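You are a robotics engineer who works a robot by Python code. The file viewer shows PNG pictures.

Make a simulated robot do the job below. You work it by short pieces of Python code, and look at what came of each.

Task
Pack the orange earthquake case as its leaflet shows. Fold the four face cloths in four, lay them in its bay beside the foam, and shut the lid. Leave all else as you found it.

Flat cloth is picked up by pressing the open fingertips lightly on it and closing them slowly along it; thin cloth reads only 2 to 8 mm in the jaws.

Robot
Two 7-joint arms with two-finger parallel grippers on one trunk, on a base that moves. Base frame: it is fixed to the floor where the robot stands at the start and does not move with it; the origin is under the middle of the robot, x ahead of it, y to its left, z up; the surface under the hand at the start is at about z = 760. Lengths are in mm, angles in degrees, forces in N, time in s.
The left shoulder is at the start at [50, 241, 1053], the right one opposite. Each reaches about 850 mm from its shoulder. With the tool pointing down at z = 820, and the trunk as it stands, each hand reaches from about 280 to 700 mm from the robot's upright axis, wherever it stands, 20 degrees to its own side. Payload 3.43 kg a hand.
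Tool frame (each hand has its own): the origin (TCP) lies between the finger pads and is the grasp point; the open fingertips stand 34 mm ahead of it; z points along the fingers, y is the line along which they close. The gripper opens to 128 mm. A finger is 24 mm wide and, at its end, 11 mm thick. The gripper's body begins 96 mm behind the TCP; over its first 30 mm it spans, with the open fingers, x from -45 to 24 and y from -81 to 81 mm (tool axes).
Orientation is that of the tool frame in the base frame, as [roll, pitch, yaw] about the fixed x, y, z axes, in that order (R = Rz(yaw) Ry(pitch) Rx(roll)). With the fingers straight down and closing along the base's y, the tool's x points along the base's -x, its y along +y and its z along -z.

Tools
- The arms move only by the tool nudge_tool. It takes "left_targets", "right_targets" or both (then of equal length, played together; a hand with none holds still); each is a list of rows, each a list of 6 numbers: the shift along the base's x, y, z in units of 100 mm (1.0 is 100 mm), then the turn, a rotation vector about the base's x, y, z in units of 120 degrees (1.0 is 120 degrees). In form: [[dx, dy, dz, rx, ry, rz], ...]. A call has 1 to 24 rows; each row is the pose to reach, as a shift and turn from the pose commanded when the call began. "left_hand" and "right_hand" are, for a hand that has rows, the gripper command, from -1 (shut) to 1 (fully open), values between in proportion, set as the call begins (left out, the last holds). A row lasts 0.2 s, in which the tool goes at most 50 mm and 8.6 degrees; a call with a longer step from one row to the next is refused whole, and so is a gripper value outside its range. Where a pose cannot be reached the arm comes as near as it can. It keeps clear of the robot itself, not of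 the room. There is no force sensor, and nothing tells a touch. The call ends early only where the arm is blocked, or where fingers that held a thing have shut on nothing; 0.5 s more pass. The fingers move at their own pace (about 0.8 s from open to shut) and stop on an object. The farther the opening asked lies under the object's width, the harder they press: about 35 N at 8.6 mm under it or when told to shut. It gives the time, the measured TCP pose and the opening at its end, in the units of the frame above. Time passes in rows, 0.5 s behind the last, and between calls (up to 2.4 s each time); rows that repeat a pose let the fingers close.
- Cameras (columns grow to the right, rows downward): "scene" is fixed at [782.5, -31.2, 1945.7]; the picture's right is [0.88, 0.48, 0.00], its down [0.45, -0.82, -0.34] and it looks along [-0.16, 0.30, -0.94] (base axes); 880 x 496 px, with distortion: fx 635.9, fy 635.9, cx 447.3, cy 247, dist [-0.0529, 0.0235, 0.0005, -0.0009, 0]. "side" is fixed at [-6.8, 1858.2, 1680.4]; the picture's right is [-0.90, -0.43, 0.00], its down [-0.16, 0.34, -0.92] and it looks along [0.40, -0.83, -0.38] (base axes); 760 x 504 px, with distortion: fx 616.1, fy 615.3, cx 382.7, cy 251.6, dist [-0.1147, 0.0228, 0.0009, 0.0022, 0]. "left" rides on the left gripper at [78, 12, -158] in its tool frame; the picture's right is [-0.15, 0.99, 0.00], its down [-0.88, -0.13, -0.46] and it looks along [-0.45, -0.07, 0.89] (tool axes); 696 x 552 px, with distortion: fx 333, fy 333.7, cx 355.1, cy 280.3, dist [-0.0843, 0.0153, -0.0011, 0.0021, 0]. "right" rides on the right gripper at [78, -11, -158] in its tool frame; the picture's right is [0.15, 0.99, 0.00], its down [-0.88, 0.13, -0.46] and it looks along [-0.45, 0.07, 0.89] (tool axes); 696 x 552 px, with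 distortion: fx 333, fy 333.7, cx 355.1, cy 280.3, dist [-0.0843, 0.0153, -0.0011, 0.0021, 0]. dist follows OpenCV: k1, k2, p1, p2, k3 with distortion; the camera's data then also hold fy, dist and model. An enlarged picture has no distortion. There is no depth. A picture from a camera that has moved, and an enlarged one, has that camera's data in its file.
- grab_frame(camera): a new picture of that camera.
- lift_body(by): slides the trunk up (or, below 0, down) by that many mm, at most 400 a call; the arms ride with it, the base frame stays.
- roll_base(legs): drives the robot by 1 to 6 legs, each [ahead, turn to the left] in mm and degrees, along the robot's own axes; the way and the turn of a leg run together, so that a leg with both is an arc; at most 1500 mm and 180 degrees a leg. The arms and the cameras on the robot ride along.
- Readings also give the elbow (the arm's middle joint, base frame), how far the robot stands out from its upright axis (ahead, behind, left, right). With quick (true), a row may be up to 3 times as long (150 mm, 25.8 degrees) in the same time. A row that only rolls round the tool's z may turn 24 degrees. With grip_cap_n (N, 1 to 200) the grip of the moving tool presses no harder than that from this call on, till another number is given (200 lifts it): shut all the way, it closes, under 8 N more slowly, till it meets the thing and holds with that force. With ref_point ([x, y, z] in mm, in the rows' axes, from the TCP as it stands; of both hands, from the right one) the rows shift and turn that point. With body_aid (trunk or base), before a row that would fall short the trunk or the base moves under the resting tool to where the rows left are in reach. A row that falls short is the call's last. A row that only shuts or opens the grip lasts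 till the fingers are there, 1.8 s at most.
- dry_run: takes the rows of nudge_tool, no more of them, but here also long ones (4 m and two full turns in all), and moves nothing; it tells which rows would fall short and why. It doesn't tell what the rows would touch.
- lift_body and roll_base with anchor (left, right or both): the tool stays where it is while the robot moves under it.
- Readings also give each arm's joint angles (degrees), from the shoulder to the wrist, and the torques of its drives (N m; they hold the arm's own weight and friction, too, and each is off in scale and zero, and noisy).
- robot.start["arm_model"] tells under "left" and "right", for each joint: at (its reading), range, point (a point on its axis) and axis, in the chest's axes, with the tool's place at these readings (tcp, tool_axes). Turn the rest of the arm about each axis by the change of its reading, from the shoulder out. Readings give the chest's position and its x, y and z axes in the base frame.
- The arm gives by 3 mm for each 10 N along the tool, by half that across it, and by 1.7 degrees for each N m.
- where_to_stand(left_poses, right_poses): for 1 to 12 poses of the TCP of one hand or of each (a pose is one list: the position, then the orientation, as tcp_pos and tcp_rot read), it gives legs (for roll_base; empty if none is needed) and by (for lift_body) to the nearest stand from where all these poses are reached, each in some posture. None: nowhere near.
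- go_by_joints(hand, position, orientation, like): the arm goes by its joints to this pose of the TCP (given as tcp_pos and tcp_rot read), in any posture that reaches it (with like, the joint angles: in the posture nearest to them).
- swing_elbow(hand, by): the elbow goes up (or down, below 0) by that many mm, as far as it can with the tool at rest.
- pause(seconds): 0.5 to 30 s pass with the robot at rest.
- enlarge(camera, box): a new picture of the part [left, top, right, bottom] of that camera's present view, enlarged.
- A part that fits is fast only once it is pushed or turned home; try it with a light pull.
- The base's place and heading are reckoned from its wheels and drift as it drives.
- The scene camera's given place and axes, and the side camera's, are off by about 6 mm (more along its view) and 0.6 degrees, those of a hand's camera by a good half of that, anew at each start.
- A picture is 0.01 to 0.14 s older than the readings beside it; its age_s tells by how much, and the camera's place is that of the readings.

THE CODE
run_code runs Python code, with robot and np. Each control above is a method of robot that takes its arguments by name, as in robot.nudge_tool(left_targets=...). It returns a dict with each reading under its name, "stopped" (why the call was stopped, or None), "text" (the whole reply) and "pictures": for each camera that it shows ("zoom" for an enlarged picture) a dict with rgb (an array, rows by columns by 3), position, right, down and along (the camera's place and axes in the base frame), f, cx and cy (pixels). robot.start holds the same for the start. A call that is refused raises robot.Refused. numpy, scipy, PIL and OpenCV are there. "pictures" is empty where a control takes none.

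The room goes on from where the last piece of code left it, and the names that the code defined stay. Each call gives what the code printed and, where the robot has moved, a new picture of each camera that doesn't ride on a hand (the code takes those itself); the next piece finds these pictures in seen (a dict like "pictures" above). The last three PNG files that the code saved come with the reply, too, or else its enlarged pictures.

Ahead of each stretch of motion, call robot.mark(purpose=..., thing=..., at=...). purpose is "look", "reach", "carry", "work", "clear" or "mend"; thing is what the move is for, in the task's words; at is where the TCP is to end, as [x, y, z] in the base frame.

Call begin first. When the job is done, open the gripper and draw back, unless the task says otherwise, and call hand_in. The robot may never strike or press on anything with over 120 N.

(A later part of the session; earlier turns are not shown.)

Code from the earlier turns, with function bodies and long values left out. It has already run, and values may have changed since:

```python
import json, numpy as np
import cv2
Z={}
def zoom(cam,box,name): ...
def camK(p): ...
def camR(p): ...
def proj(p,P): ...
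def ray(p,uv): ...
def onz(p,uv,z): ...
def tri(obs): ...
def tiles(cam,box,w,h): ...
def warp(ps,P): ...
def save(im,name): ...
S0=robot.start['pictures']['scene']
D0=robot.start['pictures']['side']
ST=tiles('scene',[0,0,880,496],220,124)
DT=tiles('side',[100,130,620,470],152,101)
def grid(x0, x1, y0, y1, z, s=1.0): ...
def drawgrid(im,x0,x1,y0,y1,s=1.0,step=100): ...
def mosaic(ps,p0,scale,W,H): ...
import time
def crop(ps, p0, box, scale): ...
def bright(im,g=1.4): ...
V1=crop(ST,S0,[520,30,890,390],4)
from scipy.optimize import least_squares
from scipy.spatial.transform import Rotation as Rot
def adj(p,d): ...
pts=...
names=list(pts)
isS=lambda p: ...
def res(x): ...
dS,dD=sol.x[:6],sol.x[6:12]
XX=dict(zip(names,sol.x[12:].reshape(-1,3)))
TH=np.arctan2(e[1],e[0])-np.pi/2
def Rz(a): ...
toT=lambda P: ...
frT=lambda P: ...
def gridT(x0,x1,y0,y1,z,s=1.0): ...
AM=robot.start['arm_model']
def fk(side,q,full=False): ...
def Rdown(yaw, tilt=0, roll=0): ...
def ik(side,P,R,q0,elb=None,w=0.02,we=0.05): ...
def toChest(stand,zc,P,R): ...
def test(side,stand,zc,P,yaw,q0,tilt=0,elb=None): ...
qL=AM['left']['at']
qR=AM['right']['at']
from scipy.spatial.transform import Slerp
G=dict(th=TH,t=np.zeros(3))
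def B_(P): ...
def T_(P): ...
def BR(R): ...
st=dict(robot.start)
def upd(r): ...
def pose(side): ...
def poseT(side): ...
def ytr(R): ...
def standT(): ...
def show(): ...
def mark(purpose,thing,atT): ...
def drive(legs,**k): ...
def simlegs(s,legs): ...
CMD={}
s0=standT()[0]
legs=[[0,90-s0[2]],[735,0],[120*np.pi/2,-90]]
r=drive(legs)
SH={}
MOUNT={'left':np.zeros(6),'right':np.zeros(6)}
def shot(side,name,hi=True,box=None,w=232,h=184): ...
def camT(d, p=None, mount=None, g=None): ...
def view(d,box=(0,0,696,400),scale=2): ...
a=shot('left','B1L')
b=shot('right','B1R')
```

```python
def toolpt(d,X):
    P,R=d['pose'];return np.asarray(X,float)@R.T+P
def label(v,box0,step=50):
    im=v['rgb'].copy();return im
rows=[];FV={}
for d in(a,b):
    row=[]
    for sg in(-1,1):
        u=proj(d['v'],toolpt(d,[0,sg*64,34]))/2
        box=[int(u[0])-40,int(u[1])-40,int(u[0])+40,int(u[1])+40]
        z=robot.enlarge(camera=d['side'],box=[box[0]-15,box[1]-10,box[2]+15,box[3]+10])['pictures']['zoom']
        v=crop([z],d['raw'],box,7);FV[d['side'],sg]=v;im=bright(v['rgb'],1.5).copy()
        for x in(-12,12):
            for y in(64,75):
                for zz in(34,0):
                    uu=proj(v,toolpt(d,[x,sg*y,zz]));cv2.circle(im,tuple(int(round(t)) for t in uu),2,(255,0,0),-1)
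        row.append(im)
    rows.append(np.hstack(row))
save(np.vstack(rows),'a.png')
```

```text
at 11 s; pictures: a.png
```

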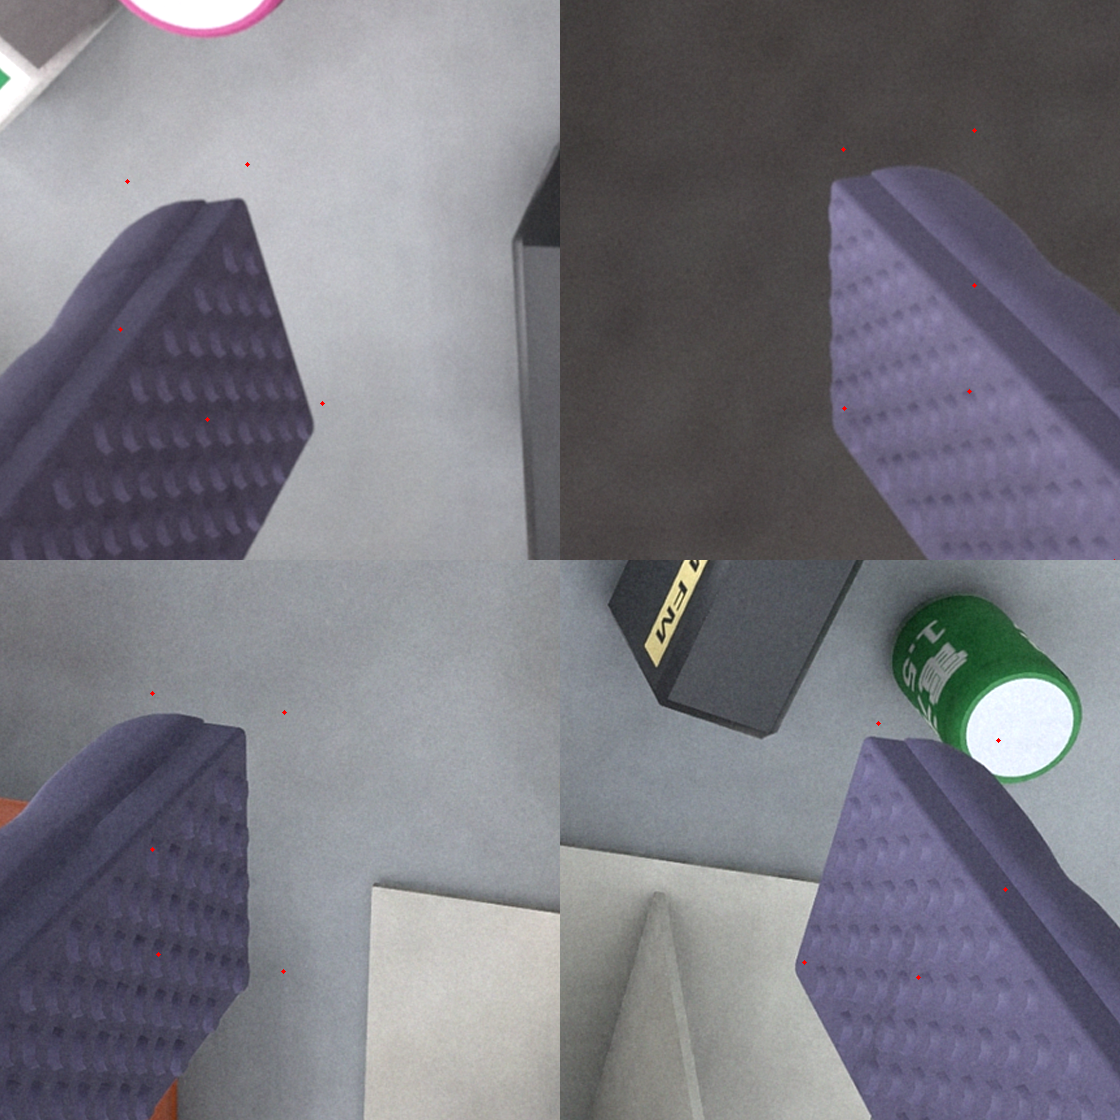

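```python
from scipy.ndimage import gaussian_filter1d, map_coordinates
def fixT(p,d):
    q=adj(p,d);q['position']=toT(q['position']);q['right'],q['down'],q['along']=camR(q)@Rz(TH);return q
FIX={'scene':dict(raw=S0,tiles=ST,d=dS),'side':dict(raw=D0,tiles=DT,d=dD)}
def cams(src):
    if src in FIX: f=FIX[src];return [fixT(p,f['d']) for p in f['tiles']],fixT(f['raw'],f['d'])
    d=SH[src];return [camT(d,p) for p in d.get('tiles',[d['raw']])],camT(d)
def sample(ps,P): return warp(ps,P).astype(float)
def edge_search(ps,P,N,rng,chan,sign=0,step=0.1,sm=2.5,Tn=None):
    s=np.arange(-rng,rng+1e-6,step)
    if Tn is None: im=sample(ps,P[:,None]+N[:,None]*s[None,:,None])
    else: im=np.mean([sample(ps,P[:,None]+Tn[:,None]*o+N[:,None]*s[None,:,None]) for o in(-.4,0,.4)],0)
    if chan=='rgb': g=np.linalg.norm(gaussian_filter1d(im,sm,axis=1,order=1),axis=2)
    else:
        g=gaussian_filter1d(chan(im),sm,axis=1,order=1);g=g*sign if sign else abs(g)
    k=np.clip(g.argmax(1),1,len(s)-2);i=np.arange(len(P));a_,b_,c_=g[i,k-1],g[i,k],g[i,k+1]
    o=np.clip(0.5*(a_-c_)/np.where(a_-2*b_+c_==0,-1,a_-2*b_+c_),-1,1)
    return s[k]+o*step,b_
lum=lambda im: im.mean(-1)
sat=lambda im: im.max(-1)-im.min(-1)
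mn=lambda im: im.min(-1)
def fit_disc(src,C,r,rng=5,chan=mn,sign=-1,arc=(0,360)):
    ps,c=cams(src);C=np.array(C,float);an=np.radians(np.linspace(*arc,72,endpoint=False));N=np.c_[np.cos(an),np.sin(an),0*an]
    for it,rg in enumerate((rng,rng/2,1.2)):
        o,g=edge_search(ps,C+N*r,N,rg,chan,sign);Q=C+N*(r+o)[:,None];ok=g>0.3*np.median(g)
        s=least_squares(lambda x:np.linalg.norm(Q[ok,:2]-x[:2],axis=1)-x[2],[C[0],C[1],r],loss='cauchy',f_scale=0.3 if it else 1)
        C[:2]=s.x[:2];r=s.x[2]
    return C,r,float(np.median(abs(s.fun)))
def fit_poly(src,Cn,rng=3,chan='rgb',sign=0,use=None,ends=0.12):
    ps,c=cams(src);Cn=np.array(Cn,float);n=len(Cn);ctr=Cn.mean(0);err=[]
    for rg in(rng,1.0):
        L=[];err=[]
        for i in range(n):
            p,q=Cn[i],Cn[(i+1)%n];t=(q-p)/np.linalg.norm(q-p);nn=np.array([t[1],-t[0],0]);nn*=np.sign(nn@(p-ctr))
            u=np.linspace(ends,1-ends,24);P=p+(q-p)*u[:,None]
            o,g=edge_search(ps,P,np.tile(nn,(24,1)),rg,chan,sign,Tn=np.tile(t,(24,1)))
            s=least_squares(lambda x:x[0]+x[1]*(u-.5)-o,[np.median(o),0],loss='cauchy',f_scale=.2)
            L.append((p+nn*(s.x[0]-.5*s.x[1]),q+nn*(s.x[0]+.5*s.x[1])));err.append(np.median(abs(s.fun)))
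        for i in range(n):
            (p1,q1),(p2,q2)=L[i-1],L[i];k=np.linalg.solve(np.c_[(q1-p1)[:2],(p2-q2)[:2]],(p2-p1)[:2]);Cn[i]=p1+(q1-p1)*k[0]
    return Cn,np.array(err)
OBS=[]   # (source, point name, ray in the camera, sigma rad)
def addX(src,name,X,sig):
    c=cams(src)[1];v=camR(c)@(np.array(X)-c['position']);dist=np.linalg.norm(v)
    OBS[:]=[o for o in OBS if not(o[0]==src and o[1]==name)];OBS.append((src,name,v/dist,sig/dist))
def addpx(src,name,v,uv,sigpx):
    d=camR(v)@ray(v,uv)[0];OBS[:]=[o for o in OBS if not(o[0]==src and o[1]==name)];OBS.append((src,name,d,sigpx/v['f']))
PT={n:toT(X) for n,X in XX.items()}
for n in names:
    for p,uv in pts[n][0]: addpx('scene' if isS(p) else 'side',n,p,uv,3.0 if n[:3] not in('rad','tab') else 5)
man={'B1L':dict(dTL=(360,402),dTR=(432,468),dBR=(408,493),dBL=(332,434),gluc=(483,429),bat1=(609,441),bat2=(684,594),leafBase=(718,628),tabBR=(789,269)),
'B1R':dict(tabBR=(1181,197),dTL=(754,183),dTR=(793,281),dBR=(750,303),dBL=(708,209),gluc=(868,253),bat1=(972,312),bat2=(960,496),bisc=(627,460),leafTL=(428,685),lidRB=(176,531),leafBaseL=(527,486))}
PT['leafBaseL']=np.array([725,618.3,762]);addpx('scene','leafBaseL',V1,(301,1090),2)
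for s_,m in man.items():
    for n,uv in m.items(): addpx(s_,n,SH[s_]['v'],uv,2.0)
rad0=dict(bisc=34,gluc=19.5,bat1=13,bat2=13)
for src in('scene','side','B1L','B1R'):
    c=cams(src)[1]
    def guess(n):
        o=[o for o in OBS if o[0]==src and o[1]==n]
        if not o: return None
        D=o[0][2]@camR(c);return c['position']+D*(PT[n][2]-c['position'][2])/D[2]
    for n in rad0:
        g=guess(n)
        if g is None: continue
        C,r,e=fit_disc(src,g,rad0[n],4);print(src,n,C,'%.2f %.2f'%(r,e));addX(src,n,C,0.25 if src!='side' else 0.4)
    Cn,e=fit_poly(src,[guess(n) for n in('dTL','dTR','dBR','dBL')],2.5,lambda im:im[...,0],1);print(src,Cn[:,:2].round(1).tolist(),e.round(2).tolist())
    for n,X in zip(('dTL','dTR','dBR','dBL'),Cn): addX(src,n,X,0.3 if src!='side' else 0.5)
FOBS=[]
for sd,sg,x,uv in[('left',-1,1,(245,199)),('left',-1,-1,(315,428)),('left',1,1,(272,181)),('left',1,-1,(273,428)),('right',-1,1,(245,168)),('right',-1,-1,(250,426)),('right',1,1,(305,177)),('right',1,-1,(235,411))]:
    v=FV[sd,sg];FOBS.append(('B1'+sd[0].upper(),sg,x,128.,camR(v)@ray(v,uv)[0],3/v['f']))
```

```text
scene bisc [650.8 717.8 859.6] 34.00 0.07
scene gluc [470.4 877.4 834. ] 20.85 0.13
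scene bat1 [498.2 971.6 821.1] 13.53 0.07
scene bat2 [ 648.9 1012.6  821. ] 13.50 0.02
scene [[440.6, 785.6], [497.6, 826.1], [518.4, 796.5], [461.3, 756.3]] [0.03, 0.02, 0.02, 0.02]
side bisc [650.4 720.  859.6] 34.92 0.14
side gluc [470.8 878.2 834. ] 20.38 0.07
side bat1 [498.8 971.9 821.1] 13.44 0.04
side bat2 [ 648.9 1013.3  821. ] 13.38 0.08
side [[441.7, 786.1], [499.1, 825.8], [518.8, 797.5], [462.2, 757.1]] [0.07, 0.03, 0.09, 0.03]
B1L gluc [484.2 863.2 834. ] 20.66 0.04
B1L bat1 [512.5 957.2 821.1] 13.66 0.05
B1L bat2 [663.2 997.7 821. ] 13.70 0.06
B1L [[454.3, 771.0], [511.7, 810.3], [531.6, 781.8], [475.0, 741.3]] [0.06, 0.01, 0.04, 0.02]
B1R bisc [661.7 706.7 859.6] 34.06 0.04
B1R gluc [480. 866. 834.] 20.58 0.02
B1R bat1 [507.6 960.6 821.1] 13.57 0.01
B1R bat2 [ 658.5 1002.6  821. ] 13.55 0.04
B1R [[450.6, 773.5], [507.7, 814.3], [528.4, 784.9], [471.5, 744.2]] [0.01, 0.02, 0.02, 0.01]
at 11 s; pictures: none, as the robot has not moved
```

```python
STANDS={'B1':dict(G)}
for n in('B1L','B1R'): SH[n]['stand']='B1'
CUR=['B1']
ZP={'tabBR':(760,1.0),'leafBase':(762,1.0),'gusL':(762,1.5),'leafBaseL':(762,1.0)}
FP=np.array([11.5,34.,0.])
from scipy.sparse import lil_matrix
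def rv(x): return Rot.from_rotvec(np.radians(x)).as_matrix()
def bundle(verbose=True,extra=None):
    pn=sorted({o[1] for o in OBS if o[1] in PT});sn=sorted({o[0] for o in OBS+FOBS if o[0] in SH});gn=sorted({SH[s]['stand'] for s in sn})
    ix={};x0=[]
    def add(k,v): ix[k]=slice(len(x0),len(x0)+len(v));x0.extend(v)
    for k in FIX: add(k,FIX[k]['d'])
    for k in MOUNT: add('M'+k,MOUNT[k])
    add('FP',FP)
    for k in gn:
        g=STANDS[k];add('G'+k,[np.degrees(g['th']),*g['t'],*g.get('tilt',(0,0))])
    for k in sn: add('S'+k,SH[k].get('e',np.zeros(6)))
    for k in pn: add('P'+k,PT[k])
    x0=np.array(x0,float);pi={n:i for i,n in enumerate(pn)};p0=ix['P'+pn[0]].start
    by={}
    for o in OBS:
        if o[1] in pi: by.setdefault(o[0],[]).append(o)
    by={k:(np.array([pi[o[1]] for o in v]),np.array([o[2] for o in v]),np.array([o[3] for o in v])) for k,v in by.items()}
    loc={}
    for s in sn:
        d=SH[s];P,R=d['pose'];loc[s]=(R.T@(d['raw']['position']-P),camR(d['raw'])@R)
    # mean told mount (the told values are rounded)
    nom={}
    for sd in MOUNT:
        L=[loc[s] for s in sn if SH[s]['side']==sd]
        nom[sd]=(np.mean([l[0] for l in L],0),Rot.from_matrix([l[1] for l in L]).mean().as_matrix())
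    def gof(x,k):
        v=x[ix['G'+k]];return dict(th=np.radians(v[0]),t=v[1:4].copy(),tilt=v[4:6].copy())
    def res(x,parts=False):
        X=x[p0:].reshape(-1,3);r=[];out={}
        for k in FIX: r.append(x[ix[k]]/[6,6,9,.45,.45,.45])
        for k in MOUNT: r.append(x[ix['M'+k]]/[3,3,4,.3,.3,.3])
        fp=x[ix['FP']];r.append((fp-[12,34,0])/[.7,.5,.4])
        for k in gn: v=x[ix['G'+k]];r.append([v[3]/.5,v[4]/.03,v[5]/.03,(v[0]-x0[ix['G'+k]][0])/5,*((v[1:3]-x0[ix['G'+k]][1:3])/100)])
        for k in sn: r.append(x[ix['S'+k]]/[.35,.35,.35,.06,.06,.06])
        for n,(z,s) in ZP.items():
            if n in pi: r.append([(X[pi[n],2]-z)/s])
        for src,(I,D,sg) in by.items():
            if src in FIX: c=fixT(FIX[src]['raw'],x[ix[src]])
            else:
                d=SH[src];c=camT(d,mount=x[ix['M'+d['side']]]+x[ix['S'+src]],g=gof(x,d['stand']))
            V=(X[I]-c['position'])@camR(c).T;dist=np.linalg.norm(V,axis=1,keepdims=True);E=(V/dist-D);r.append((E/sg[:,None]).ravel());out[src]=(I,np.linalg.norm(E*dist,axis=1))
        fe=[]
        for src,sg,xs,w,D,s in FOBS:
            m=x[ix['M'+SH[src]['side']]];c,Rc=loc[src]
            V=(Rc@rv(m[3:]).T)@(np.array([xs*fp[0],sg*(w/2+fp[2]),fp[1]])-c-m[:3]);E=V/np.linalg.norm(V)-D;r.append(E/s);fe.append(np.linalg.norm(E)*np.linalg.norm(V))
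        if extra: r.append(extra({n:X[i] for n,i in pi.items()}))
        return (out,fe) if parts else np.concatenate(r)
    s=least_squares(res,x0,loss='soft_l1',f_scale=2,x_scale='jac',max_nfev=25)
    x=s.x
    for k in FIX: FIX[k]['d']=x[ix[k]].copy()
    for k in MOUNT: MOUNT[k]=x[ix['M'+k]].copy()
    FP[:]=x[ix['FP']]
    for k in gn: STANDS[k]=gof(x,k)
    for k in sn: SH[k]['e']=x[ix['S'+k]].copy()
    for d in SH.values():
        if d.get('stand') in gn: d['G']=STANDS[d['stand']]
    for n in pn: PT[n]=x[ix['P'+n]].copy()
    if CUR[0] in gn: G.update(th=STANDS[CUR[0]]['th'],t=STANDS[CUR[0]]['t'])
    if verbose:
        cov=np.sqrt(np.diag(np.linalg.pinv(s.jac.T@s.jac)))
        with np.printoptions(precision=2):
            print('cost %.1f n %d'%(s.cost,len(s.fun)),'FP',FP)
            for k in FIX: print(k,FIX[k]['d'])
            for k in MOUNT: print(k,MOUNT[k],'+-',cov[ix['M'+k]])
            for k in gn: print(k,x[ix['G'+k]])
            out,fe=res(x,True);print('fingers',np.array(fe))
            for k,(I,e) in out.items(): print(k,'med %.2f'%np.median(e),{pn[i]:round(float(v),1) for i,v in zip(I,e) if v>1.0})
t0=time.time();bundle();print(time.time()-t0)
for n in('bisc','gluc','bat1','bat2','dTL','dTR','dBR','dBL','lidRB','lidLB','leafTL'): print(n,PT[n])
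show()
```

```text
cost 11.9 n 289 FP [11.64 33.98  0.05]
scene [-3.38  2.85  8.53  0.26  0.24  0.69]
side [ 3.4  -2.89 -1.15  0.02  0.08 -0.16]
left [ 1.97 -0.46 -0.13 -0.38  0.15 -0.07] +- [0.76 0.7  1.2  0.17 0.19 0.11]
right [ 0.37  2.8   3.45  0.07 -0.04  0.38] +- [0.79 0.66 1.14 0.15 0.19 0.11]
B1 [-16.15   4.54  -9.86   0.03   0.    -0.  ]
fingers [0.23 0.11 0.07 0.23 0.24 0.14 0.12 0.04]
scene med 0.19 {'tabBR': 1.8, 'watB': 3.6}
side med 0.48 {'tabBR': 1.5, 'leafBase': 1.5, 'leafTL': 1.2, 'lidRF': 1.4, 'lidLF': 1.6, 'watB': 1.3, 'hdlL': 1.4, 'rad3': 1.3}
B1L med 0.09 {'tabBR': 1.5}
B1R med 0.09 {}
1.3878846168518066
bisc [651.8 717.2 859.1]
gluc [472.  876.3 834. ]
bat1 [499.9 970.2 821.1]
bat2 [ 650.2 1011.2  820.8]
dTL [442.3 784.7 830. ]
dTR [499.2 824.6 830.2]
dBR [519.7 795.6 829.7]
dBL [462.9 755.4 830. ]
lidRB [ 614.   559.7 1127.4]
lidLB [ 613.    73.9 1124.3]
leafTL [ 766.6  616.9 1022.8]
t 11.3 stopped None stand [115.2 863.2   1. ] 1053.0712433353583
left [ 429.9 1061.9 1193.3] [ 0.8 -0.1 -0.1] w 128.0 q [ 155.   36. -105.   89.  143. -115.   57.] elb [ 273. 1276. 1287.]
right [ 545.4  766.7 1219.8] [1.  0.1 0.1] w 128.0 q [ 149.    8. -118.   50.  -34.  115. -140.] elb [ 339.  601. 1312.]
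at 11 s; pictures: none, as the robot has not moved
```

```python
def cmd(side):
    if side not in CMD: CMD[side]=pose(side)
    return CMD[side]
def cmdT(side):
    p,R=cmd(side);return T_(p),Rz(G['th']).T@R
def dense(side,wps,blend):
    P=[cmd(side)[0]]+[B_(w[0]) for w in wps];Rs=[cmd(side)[1]]
    for w in wps: Rs.append(Rs[-1] if w[1] is None else BR(w[1]))
    P=np.array(P);Q=Rot.from_matrix(np.array(Rs))
    L=np.maximum(np.maximum(np.linalg.norm(np.diff(P,axis=0),axis=1),np.degrees((Q[1:]*Q[:-1].inv()).magnitude())*5.0),1e-3)
    s=np.r_[0,np.cumsum(L)];u=np.linspace(0,s[-1],400)
    D=np.c_[[np.interp(u,s,P[:,i]) for i in range(3)]].T
    if blend and len(wps)>1:
        k=int(min(blend/(s[-1]/399),150))
        if k>1:
            pad=np.r_[2*D[0]-D[k:0:-1],D,2*D[-1]-D[-2:-k-2:-1]];ker=np.ones(2*k+1)/(2*k+1)
            D=np.c_[[np.convolve(pad[:,i],ker,'valid') for i in range(3)]].T
    return u,D,Slerp(s,Q),s[-1]
def ease(n):
    if n<=2: return np.arange(1,n+1)/n
    v=np.ones(n);v[0]=.55;v[-1]=.45
    if n>5: v[-2]=.8
    return np.cumsum(v)/v.sum()
def plan(left=None,right=None,v=40,blend=35,n=None):
    D={s:dense(s,w,blend) for s,w in(('left',left),('right',right)) if w}
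    Lm=max(d[3] for d in D.values())
    if n is None:
        n=1
        while np.diff(np.r_[0,ease(n)]).max()*Lm>v: n+=1
    out={}
    for s,(u,P,sl,L) in D.items():
        t=np.clip(ease(n)*L,0,L);out[s]=[(np.array([np.interp(x,u,P[:,i]) for i in range(3)]),sl(x).as_matrix()) for x in t]
    return out
def torows(side,poses):
    p0,R0_=cmd(side)
    return [[*((p-p0)/100).tolist(),*(np.degrees(Rot.from_matrix(R@R0_.T).as_rotvec())/120).tolist()] for p,R in poses]
def gw(w): return float(np.clip(w/64-1,-1,1))
def play(pl,lw=None,rw=None,dry=False,**k):
    n=len(next(iter(pl.values())))
    if dry:
        idx=np.unique(np.round(np.linspace(0,n-1,min(n,24))).astype(int))
        t=robot.dry_run(**{s+'_targets':torows(s,[p[i] for i in idx]) for s,p in pl.items()})['text'];print('dry',n,t);return t
    nch=int(np.ceil(n/24));ed=np.round(np.linspace(0,n,nch+1)).astype(int)
    for i0,i1 in zip(ed[:-1],ed[1:]):
        kw={s+'_targets':torows(s,p[i0:i1]) for s,p in pl.items()}
        if lw is not None: kw['left_hand']=gw(lw)
        if rw is not None: kw['right_hand']=gw(rw)
        r=upd(robot.nudge_tool(**kw,**k))
        for s,p in pl.items():
            CMD[s]=p[i1-1];e=np.linalg.norm(pose(s)[0]-CMD[s][0])
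            if e>3: print('off by',s,pose(s)[0]-CMD[s][0])
        if r['stopped']:
            print('STOPPED',r['stopped'],r['text']);CMD.clear();return r
    return r
def move(left=None,right=None,lw=None,rw=None,v=40,blend=35,n=None,dry=False,**k):
    return play(plan(left,right,v,blend,n),lw,rw,dry,**k)
def grip(lw=None,rw=None,n=1,**k):
    pl={s:[cmd(s)]*n for s,w in(('left',lw),('right',rw)) if w is not None}
    return play(pl,lw,rw,**k)
def snap(side,name,**k):
    d=shot(side,name,**k);d['stand']=CUR[0];d['G']=STANDS[CUR[0]];return d
bis=PT['bisc']
Rw=[((bis[0],bis[1],935),Rdown(-10))];Lw=[((440,960,1000),Rdown(20))]
move(Lw,Rw,dry=True)
mark('reach','biscuit tin',(bis[0],bis[1],850))
r=move(Lw,Rw,rw=100,lw=72);show()
a=snap('left','B2L');b=snap('right','B2R')
def overlay(d,name,extra=None,g=1.15,box=(0,0,696,400),scale=2):
    d['v']=view(d,box,scale);im=bright(d['v']['rgb'],g).copy();c=camT(d,d['v'])
    for k,X in PT.items():
        u=proj(c,X)
        if 0<u[0]<im.shape[1] and 0<u[1]<im.shape[0]: cv2.circle(im,tuple(int(round(x)) for x in u),2,(255,0,0),-1)
    for L in extra or []:
        cv2.polylines(im,[np.round(proj(c,L)*8).astype(np.int32)],False,(0,255,255),1,cv2.LINE_AA,3)
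    save(im,name)
overlay(a,'a.png');overlay(b,'b.png')
```

```text
dry 9 every row is in reach
t 13.6 stopped None stand [115.2 863.2   1. ] 1053.9712433353584
left [439.3 959.9 999.8] [20.1  0.1 -0. ] w 72.0 q [ 146.   27. -115.  115.  137.  -78.   90.] elb [ 325. 1234. 1284.]
right [652.1 717.  934.9] [-10.   -0.    0.2] w 100.1 q [ 124.   22. -125.   76.  -54.   80. -128.] elb [ 421.  528. 1209.]
at 14 s; pictures: scene, side, a.png, b.png
```

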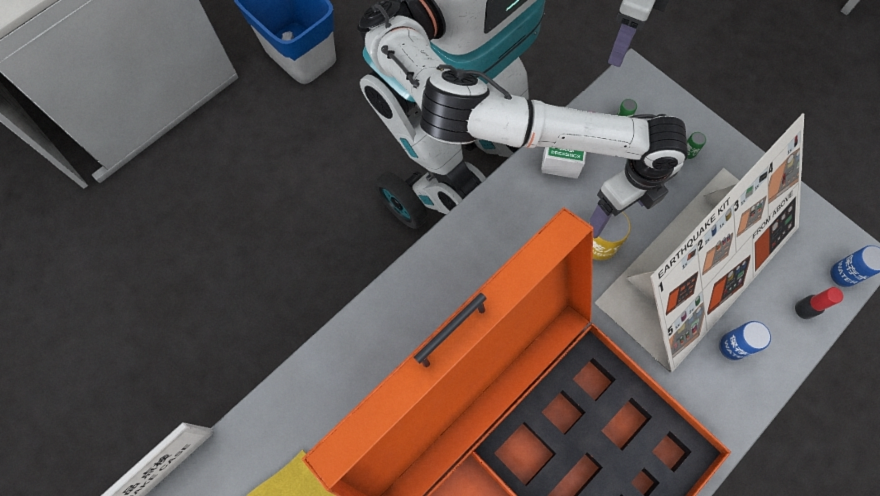

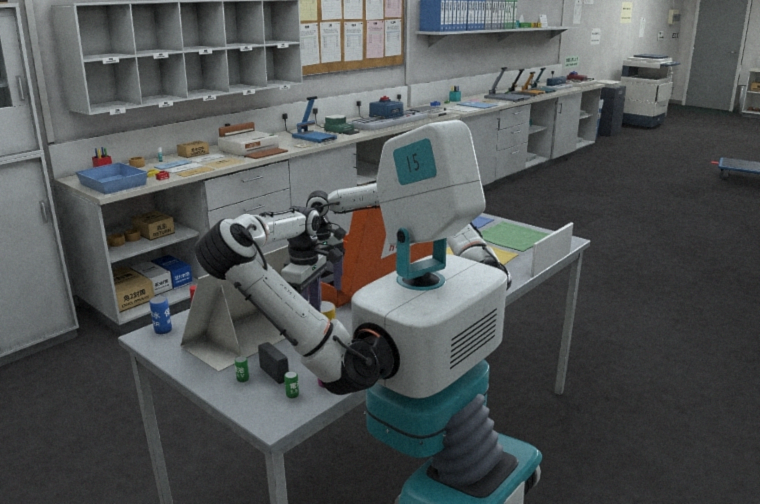

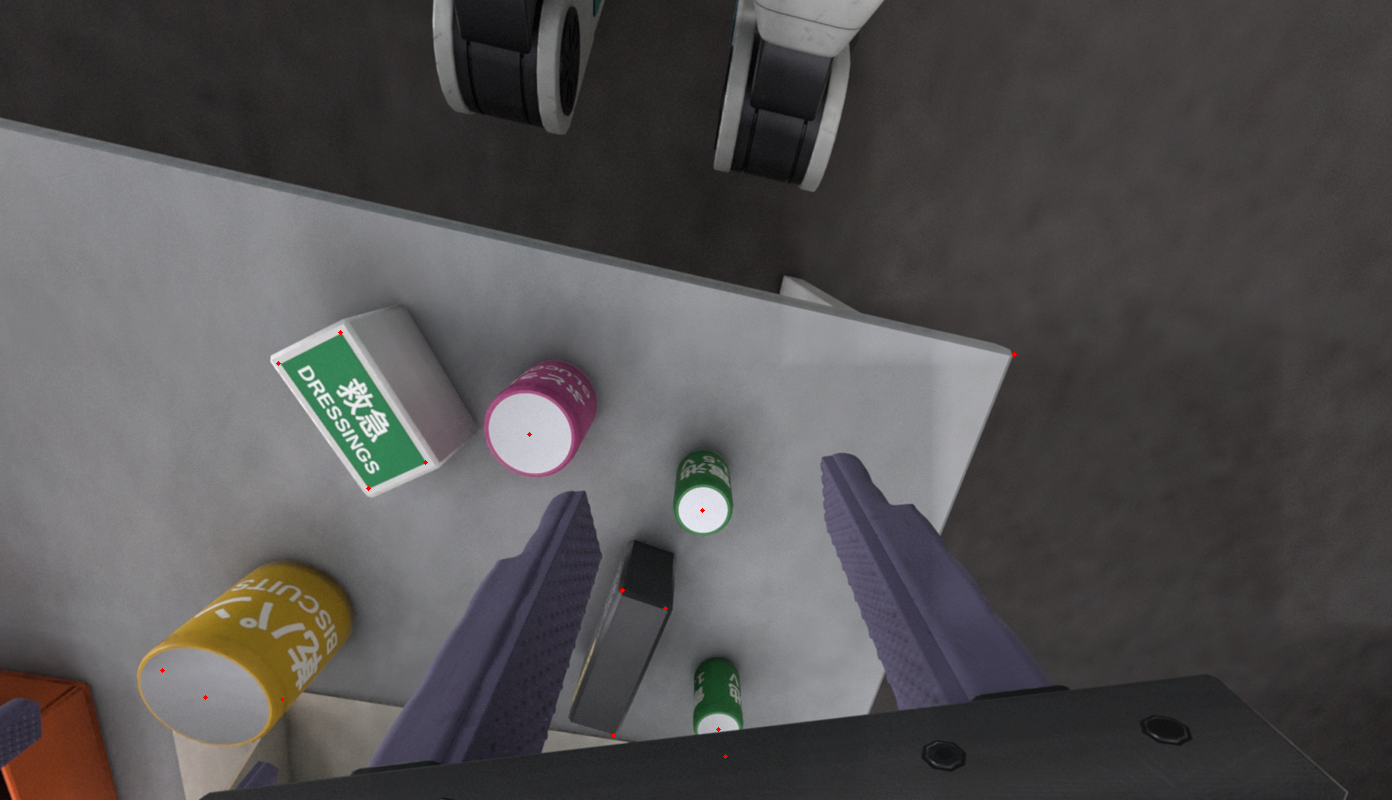

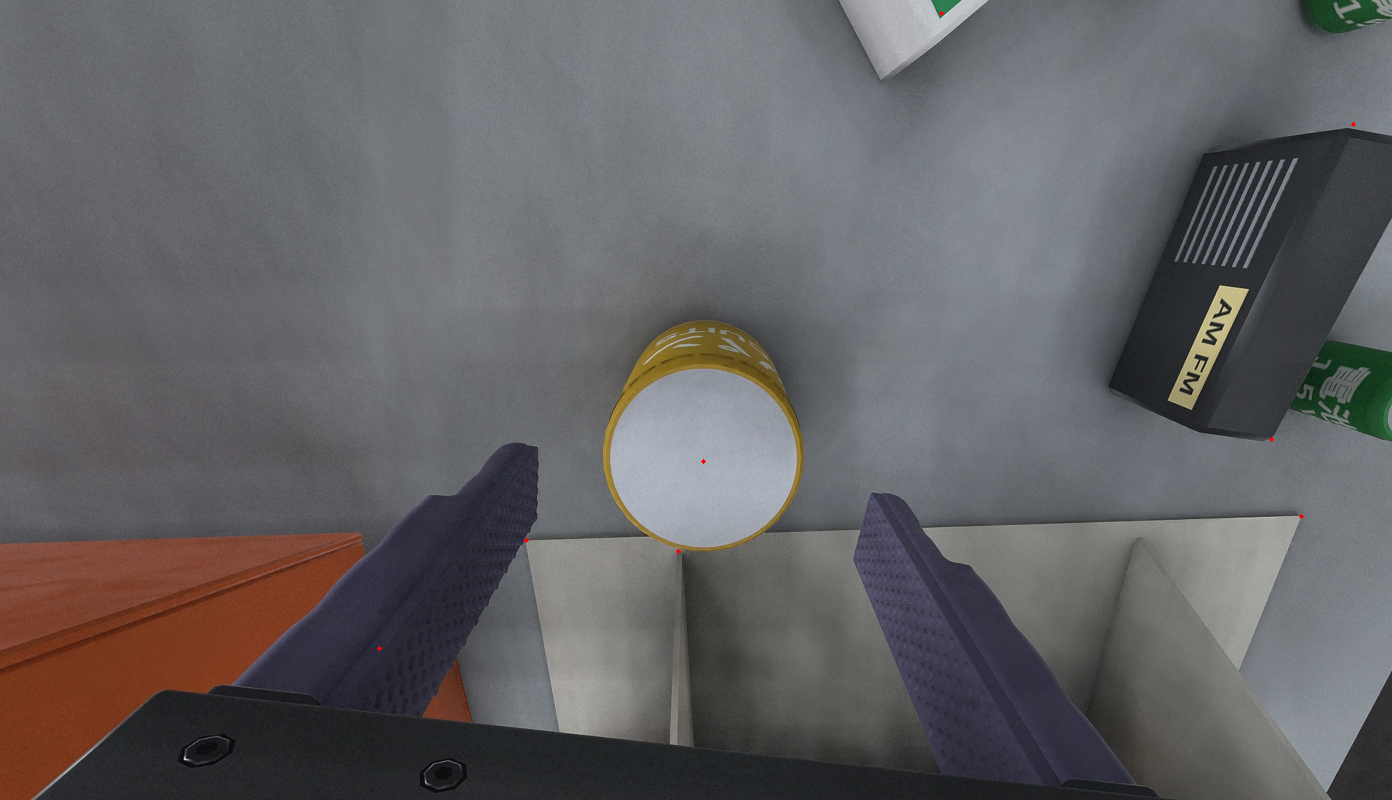

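```python
RAD=dict(bisc=34,gluc=20.6,bat1=13.6,bat2=13.6)
DL=('dTL','dTR','dBR','dBL')
def obs_disc(src,n,rng=3,sig=.25,**k):
    C,r,e=fit_disc(src,PT[n],RAD[n],rng,**k);print(src,n,C-PT[n],'r %.2f e %.2f'%(r,e));addX(src,n,C,sig)
def obs_poly(src,ns,rng=2,chan='rgb',sign=0,sig=.3,**k):
    C0=np.array([PT[n] for n in ns]);Cn,e=fit_poly(src,C0,rng,chan,sign,**k);print(src,ns[0],(Cn-C0)[:,:2].round(1).tolist(),e.round(2).tolist())
    for n,X in zip(ns,Cn): addX(src,n,X,sig)
for n in('bisc','gluc','bat1'): obs_disc('B2L',n)
obs_poly('B2L',DL,2,lambda im:im[...,0],1)
obs_disc('B2R','bisc')
addpx('B2R','leafBaseL',b['v'],(526,540),1.5);addpx('B2R','leafBase',b['v'],(1301,516),1.5)
bundle()
print(PT['bisc'])
z=robot.enlarge(camera='scene',box=[560,110,740,260])['pictures']['zoom'];save(bright(z['rgb'],1.5),'a.png');Z['w']=z
z2=robot.enlarge(camera='side',box=[240,170,400,330])['pictures']['zoom'];save(bright(z2['rgb'],1.3),'b.png')
```

```text
B2L bisc [0.  0.1 0. ] r 33.91 e 0.07
B2L gluc [-0.   0.5  0. ] r 20.44 e 0.02
B2L bat1 [0.  0.2 0. ] r 13.52 e 0.02
B2L dTL [[0.2, 0.6], [-0.1, 0.7], [0.0, 0.4], [0.0, 0.9]] [0.02, 0.01, 0.02, 0.01]
B2R bisc [ 0.8 -0.1  0. ] r 33.78 e 0.02
cost 13.3 n 331 FP [11.67 33.92  0.16]
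scene [-2.84  1.34  9.79  0.25  0.13  0.71]
side [ 2.84 -1.34 -2.39 -0.02 -0.02 -0.15]
left [ 2.26 -0.8  -0.61 -0.46  0.12 -0.12] +- [0.62 0.54 1.06 0.13 0.14 0.09]
right [ 0.81  2.75  3.19  0.06 -0.13  0.37] +- [0.6  0.49 1.   0.11 0.13 0.1 ]
B1 [-16.15   2.73  -9.11  -0.04  -0.     0.  ]
fingers [0.25 0.14 0.08 0.23 0.24 0.14 0.11 0.04]
scene med 0.19 {'tabBR': 2.2, 'watB': 3.6}
side med 0.53 {'tabBR': 1.4, 'leafBase': 1.5, 'leafTL': 1.2, 'lidRB': 1.0, 'lidRF': 1.3, 'lidLF': 1.7, 'watB': 1.3, 'hdlL': 1.5, 'rad3': 1.3}
B1L med 0.08 {'leafBase': 1.1, 'tabBR': 1.6}
B1R med 0.07 {'tabBR': 1.0}
B2L med 0.08 {}
B2R med 0.19 {}
[654.5 716.9 859.1]
at 14 s; pictures: a.png, b.png
```

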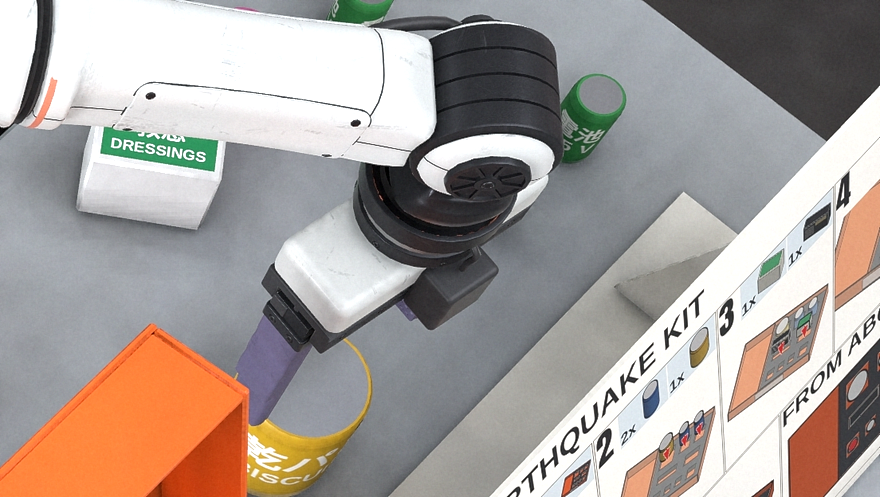

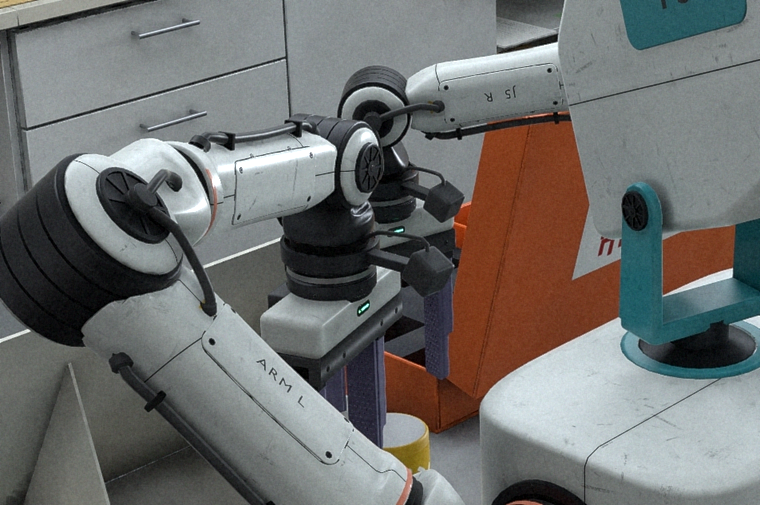

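```python
bis=PT['bisc'].copy()
move(right=[((bis[0],bis[1],850),Rdown(-10))],v=30)
r=grip(rw=0);show()
HOLD={'right':dict(name='bisc',drop=poseT('right')[0][2]-760)}
b=snap('right','B3R');overlay(b,'b.png')
```

```text
t 16.2 stopped None stand [117.2 862.9   1. ] 1053.1380952652603
left [ 441.8  959.7 1000. ] [20.1  0.2  0. ] w 72.0 q [ 146.   27. -115.  115.  137.  -78.   90.] elb [ 327. 1234. 1283.]
right [654.4 716.5 849.7] [-9.9 -0.   0.1] w 73.3 q [ 116.   23. -125.   80.  -61.   72. -124.] elb [ 441.  520. 1168.]
at 16 s; pictures: scene, side, b.png
```

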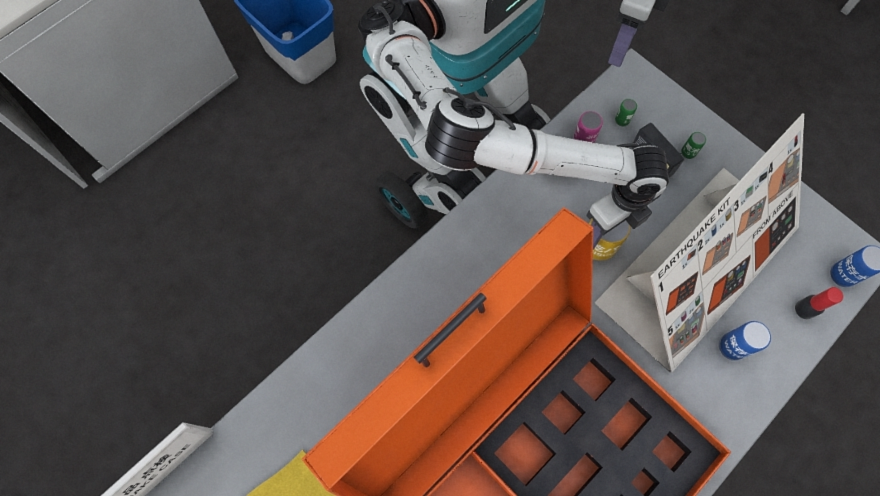

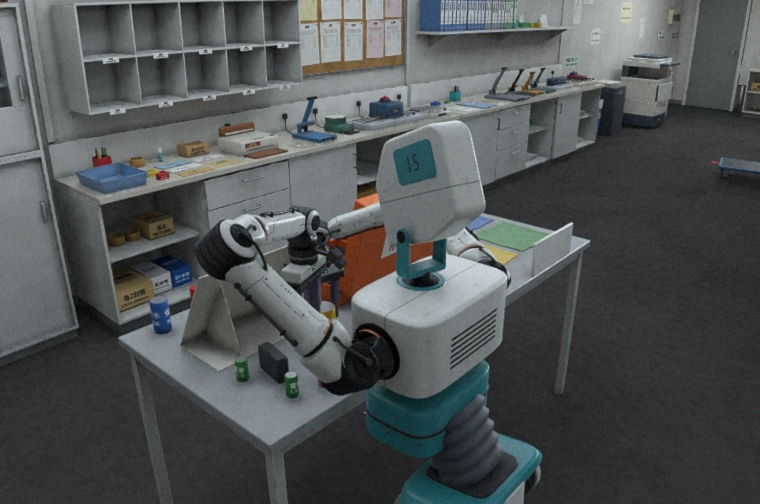

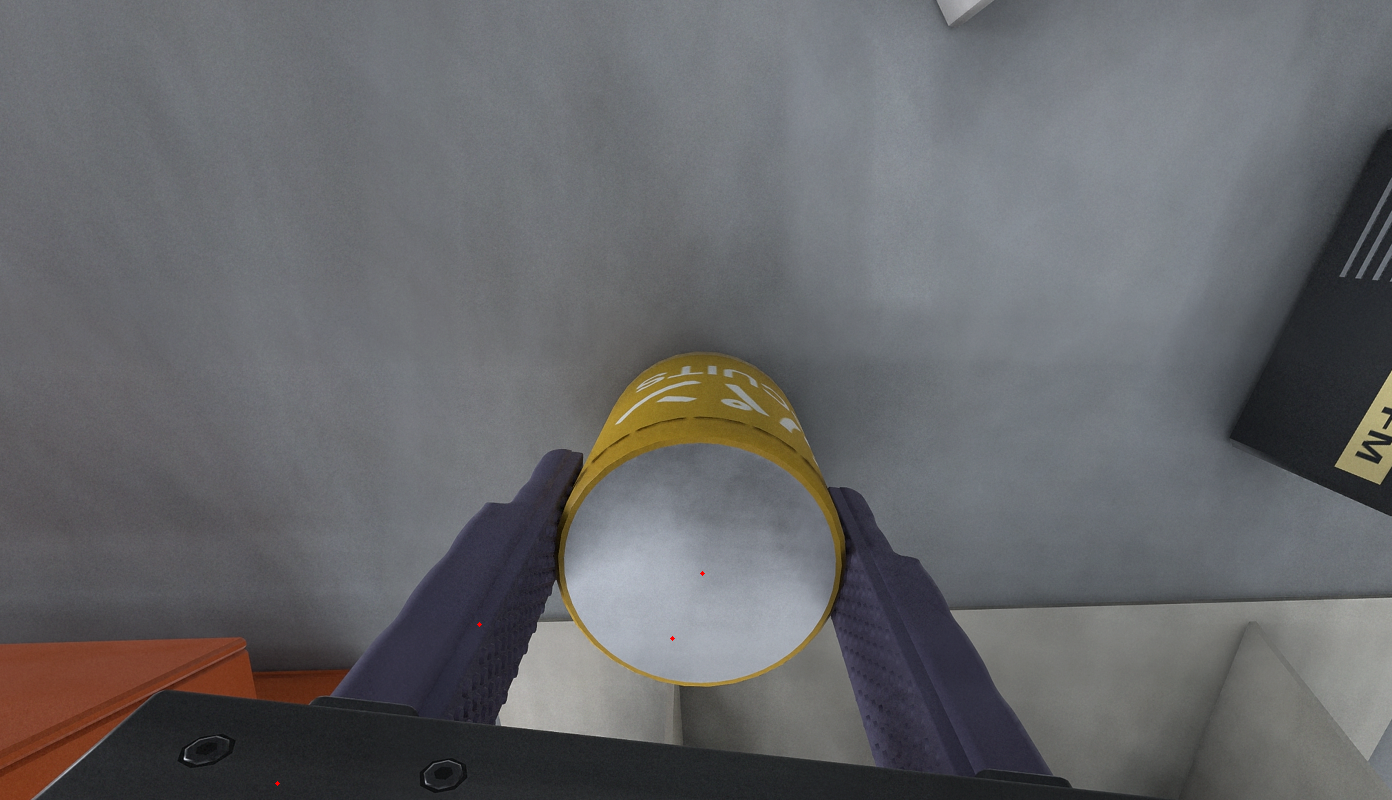

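```python
def dress():
    C=np.array([PT[n] for n in DL]);e=(C[1]-C[0])+(C[2]-C[3]);return C.mean(0),np.degrees(np.arctan2(e[1],e[0]))
dc,dy=dress();print(dc,dy)
Rw=[((bis[0]-10,bis[1],925),None),((450,590,1000),Rdown(-5))];Lw=[((dc[0]-5,dc[1]+25,960),Rdown(dy-3)),((dc[0],dc[1],905),Rdown(dy))]
move(Lw,Rw,dry=True)
mark('reach','dressings box',(dc[0],dc[1],838))
move(Lw,Rw,lw=68);show()
a=snap('left','B3L');overlay(a,'a.png')
obs_poly('B3L',DL,2,lambda im:im[...,0],1);obs_disc('B3L','gluc')
```

```text
[483.4 789.9 829.4] 35.21064141593735
dry 10 every row is in reach
t 18.8 stopped None stand [117.3 862.8   1. ] 1053.3380952652603
left [483.5 789.3 904.8] [35.4 -0.1  0.2] w 68.0 q [ 132.   -7. -117.   90.  137.  -66.  110.] elb [ 398. 1056. 1251.]
right [450.  589.9 999.5] [-5.1 -0.1 -0. ] w 73.3 q [ 148.   63. -119.  121.  -57.   98. -120.] elb [ 269.  357. 1182.]
B3L dTL [[-0.3, -0.5], [-0.6, -0.6], [-0.4, -0.5], [-0.4, -0.4]] [0.01, 0.01, 0.01, 0.0]
B3L gluc [ 0.9 -1.1  0. ] r 21.54 e 0.29
at 19 s; pictures: scene, side, a.png
```

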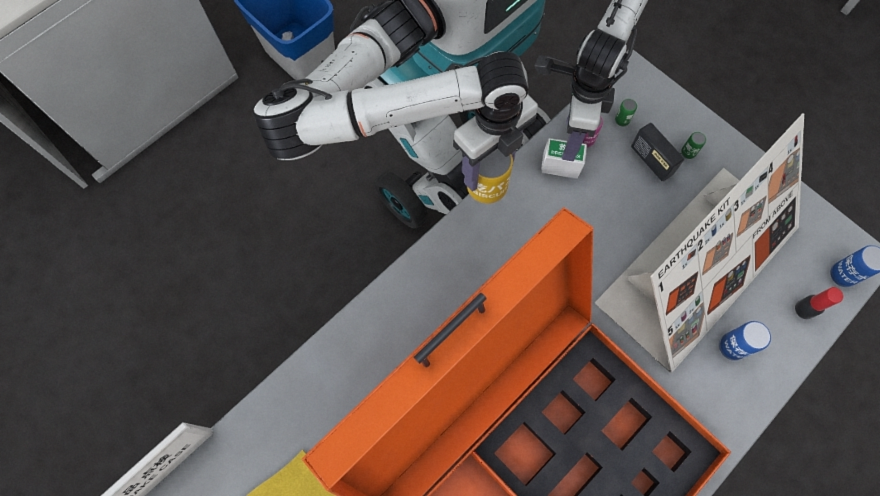

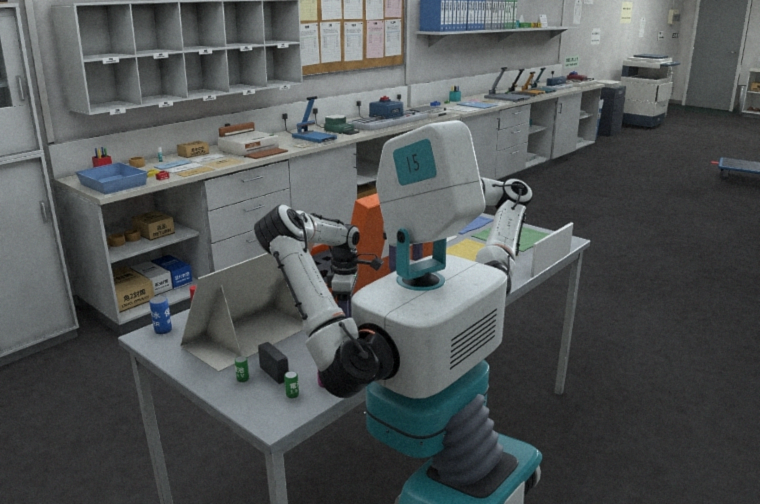

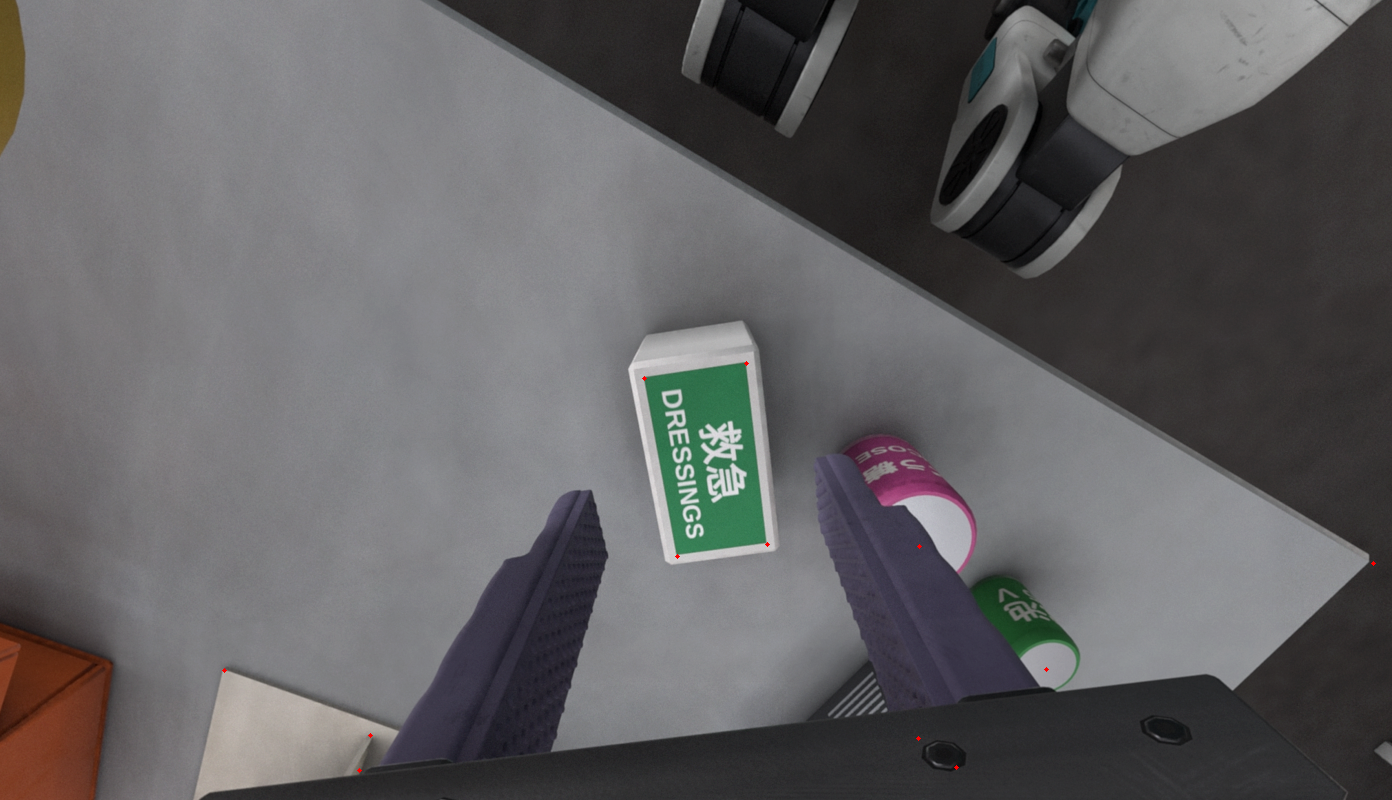

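```python
OBS[:]=[o for o in OBS if not(o[0]=='B3L' and o[1]=='gluc')]
addpx('B3L','leafBaseL',a['v'],(224,669),1.5)
bundle(False);dc,dy=dress();print(dc,dy)
move(left=[((dc[0]-.3,dc[1]-.2,836),Rdown(dy))],v=30)
grip(lw=0);show()
HOLD['left']=dict(name='dress',drop=poseT('left')[0][2]-760)
a=snap('left','B4L');overlay(a,'a.png')
assert 40<st['left_grip_width']<50
mark('carry','biscuit tin and dressings box',(820,313,900))
move(left=[((dc[0],dc[1],900),None),((440,1020,1000),Rdown(-5))]);show()
a=snap('left','B5L');overlay(a,'b.png')
```

```text
[483.7 789.6 829.3] 35.20839457364077
t 21.4 stopped None stand [117.7 862.9   1. ] 1052.2881998050739
left [483.9 789.4 836.2] [35.3 -0.1  0.2] w 42.8 q [ 124.   -9. -120.   92.  129.  -59.  115.] elb [ 421. 1045. 1215.]
right [ 450.4  589.7 1000. ] [-5.2 -0.1 -0. ] w 73.3 q [ 148.   63. -119.  121.  -57.   98. -120.] elb [ 269.  357. 1181.]
t 23.9 stopped None stand [117.7 862.7   1. ] 1053.8881998050738
left [ 440.  1019.8  999.7] [-4.9 -0.1 -0.2] w 42.8 q [ 139.   41. -108.  120.  129.  -87.   65.] elb [ 324. 1298. 1236.]
right [450.5 589.5 999.9] [-5.2 -0.1 -0. ] w 73.3 q [ 148.   63. -119.  121.  -57.   98. -120.] elb [ 268.  357. 1182.]
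at 24 s; pictures: scene, side, a.png, b.png
```

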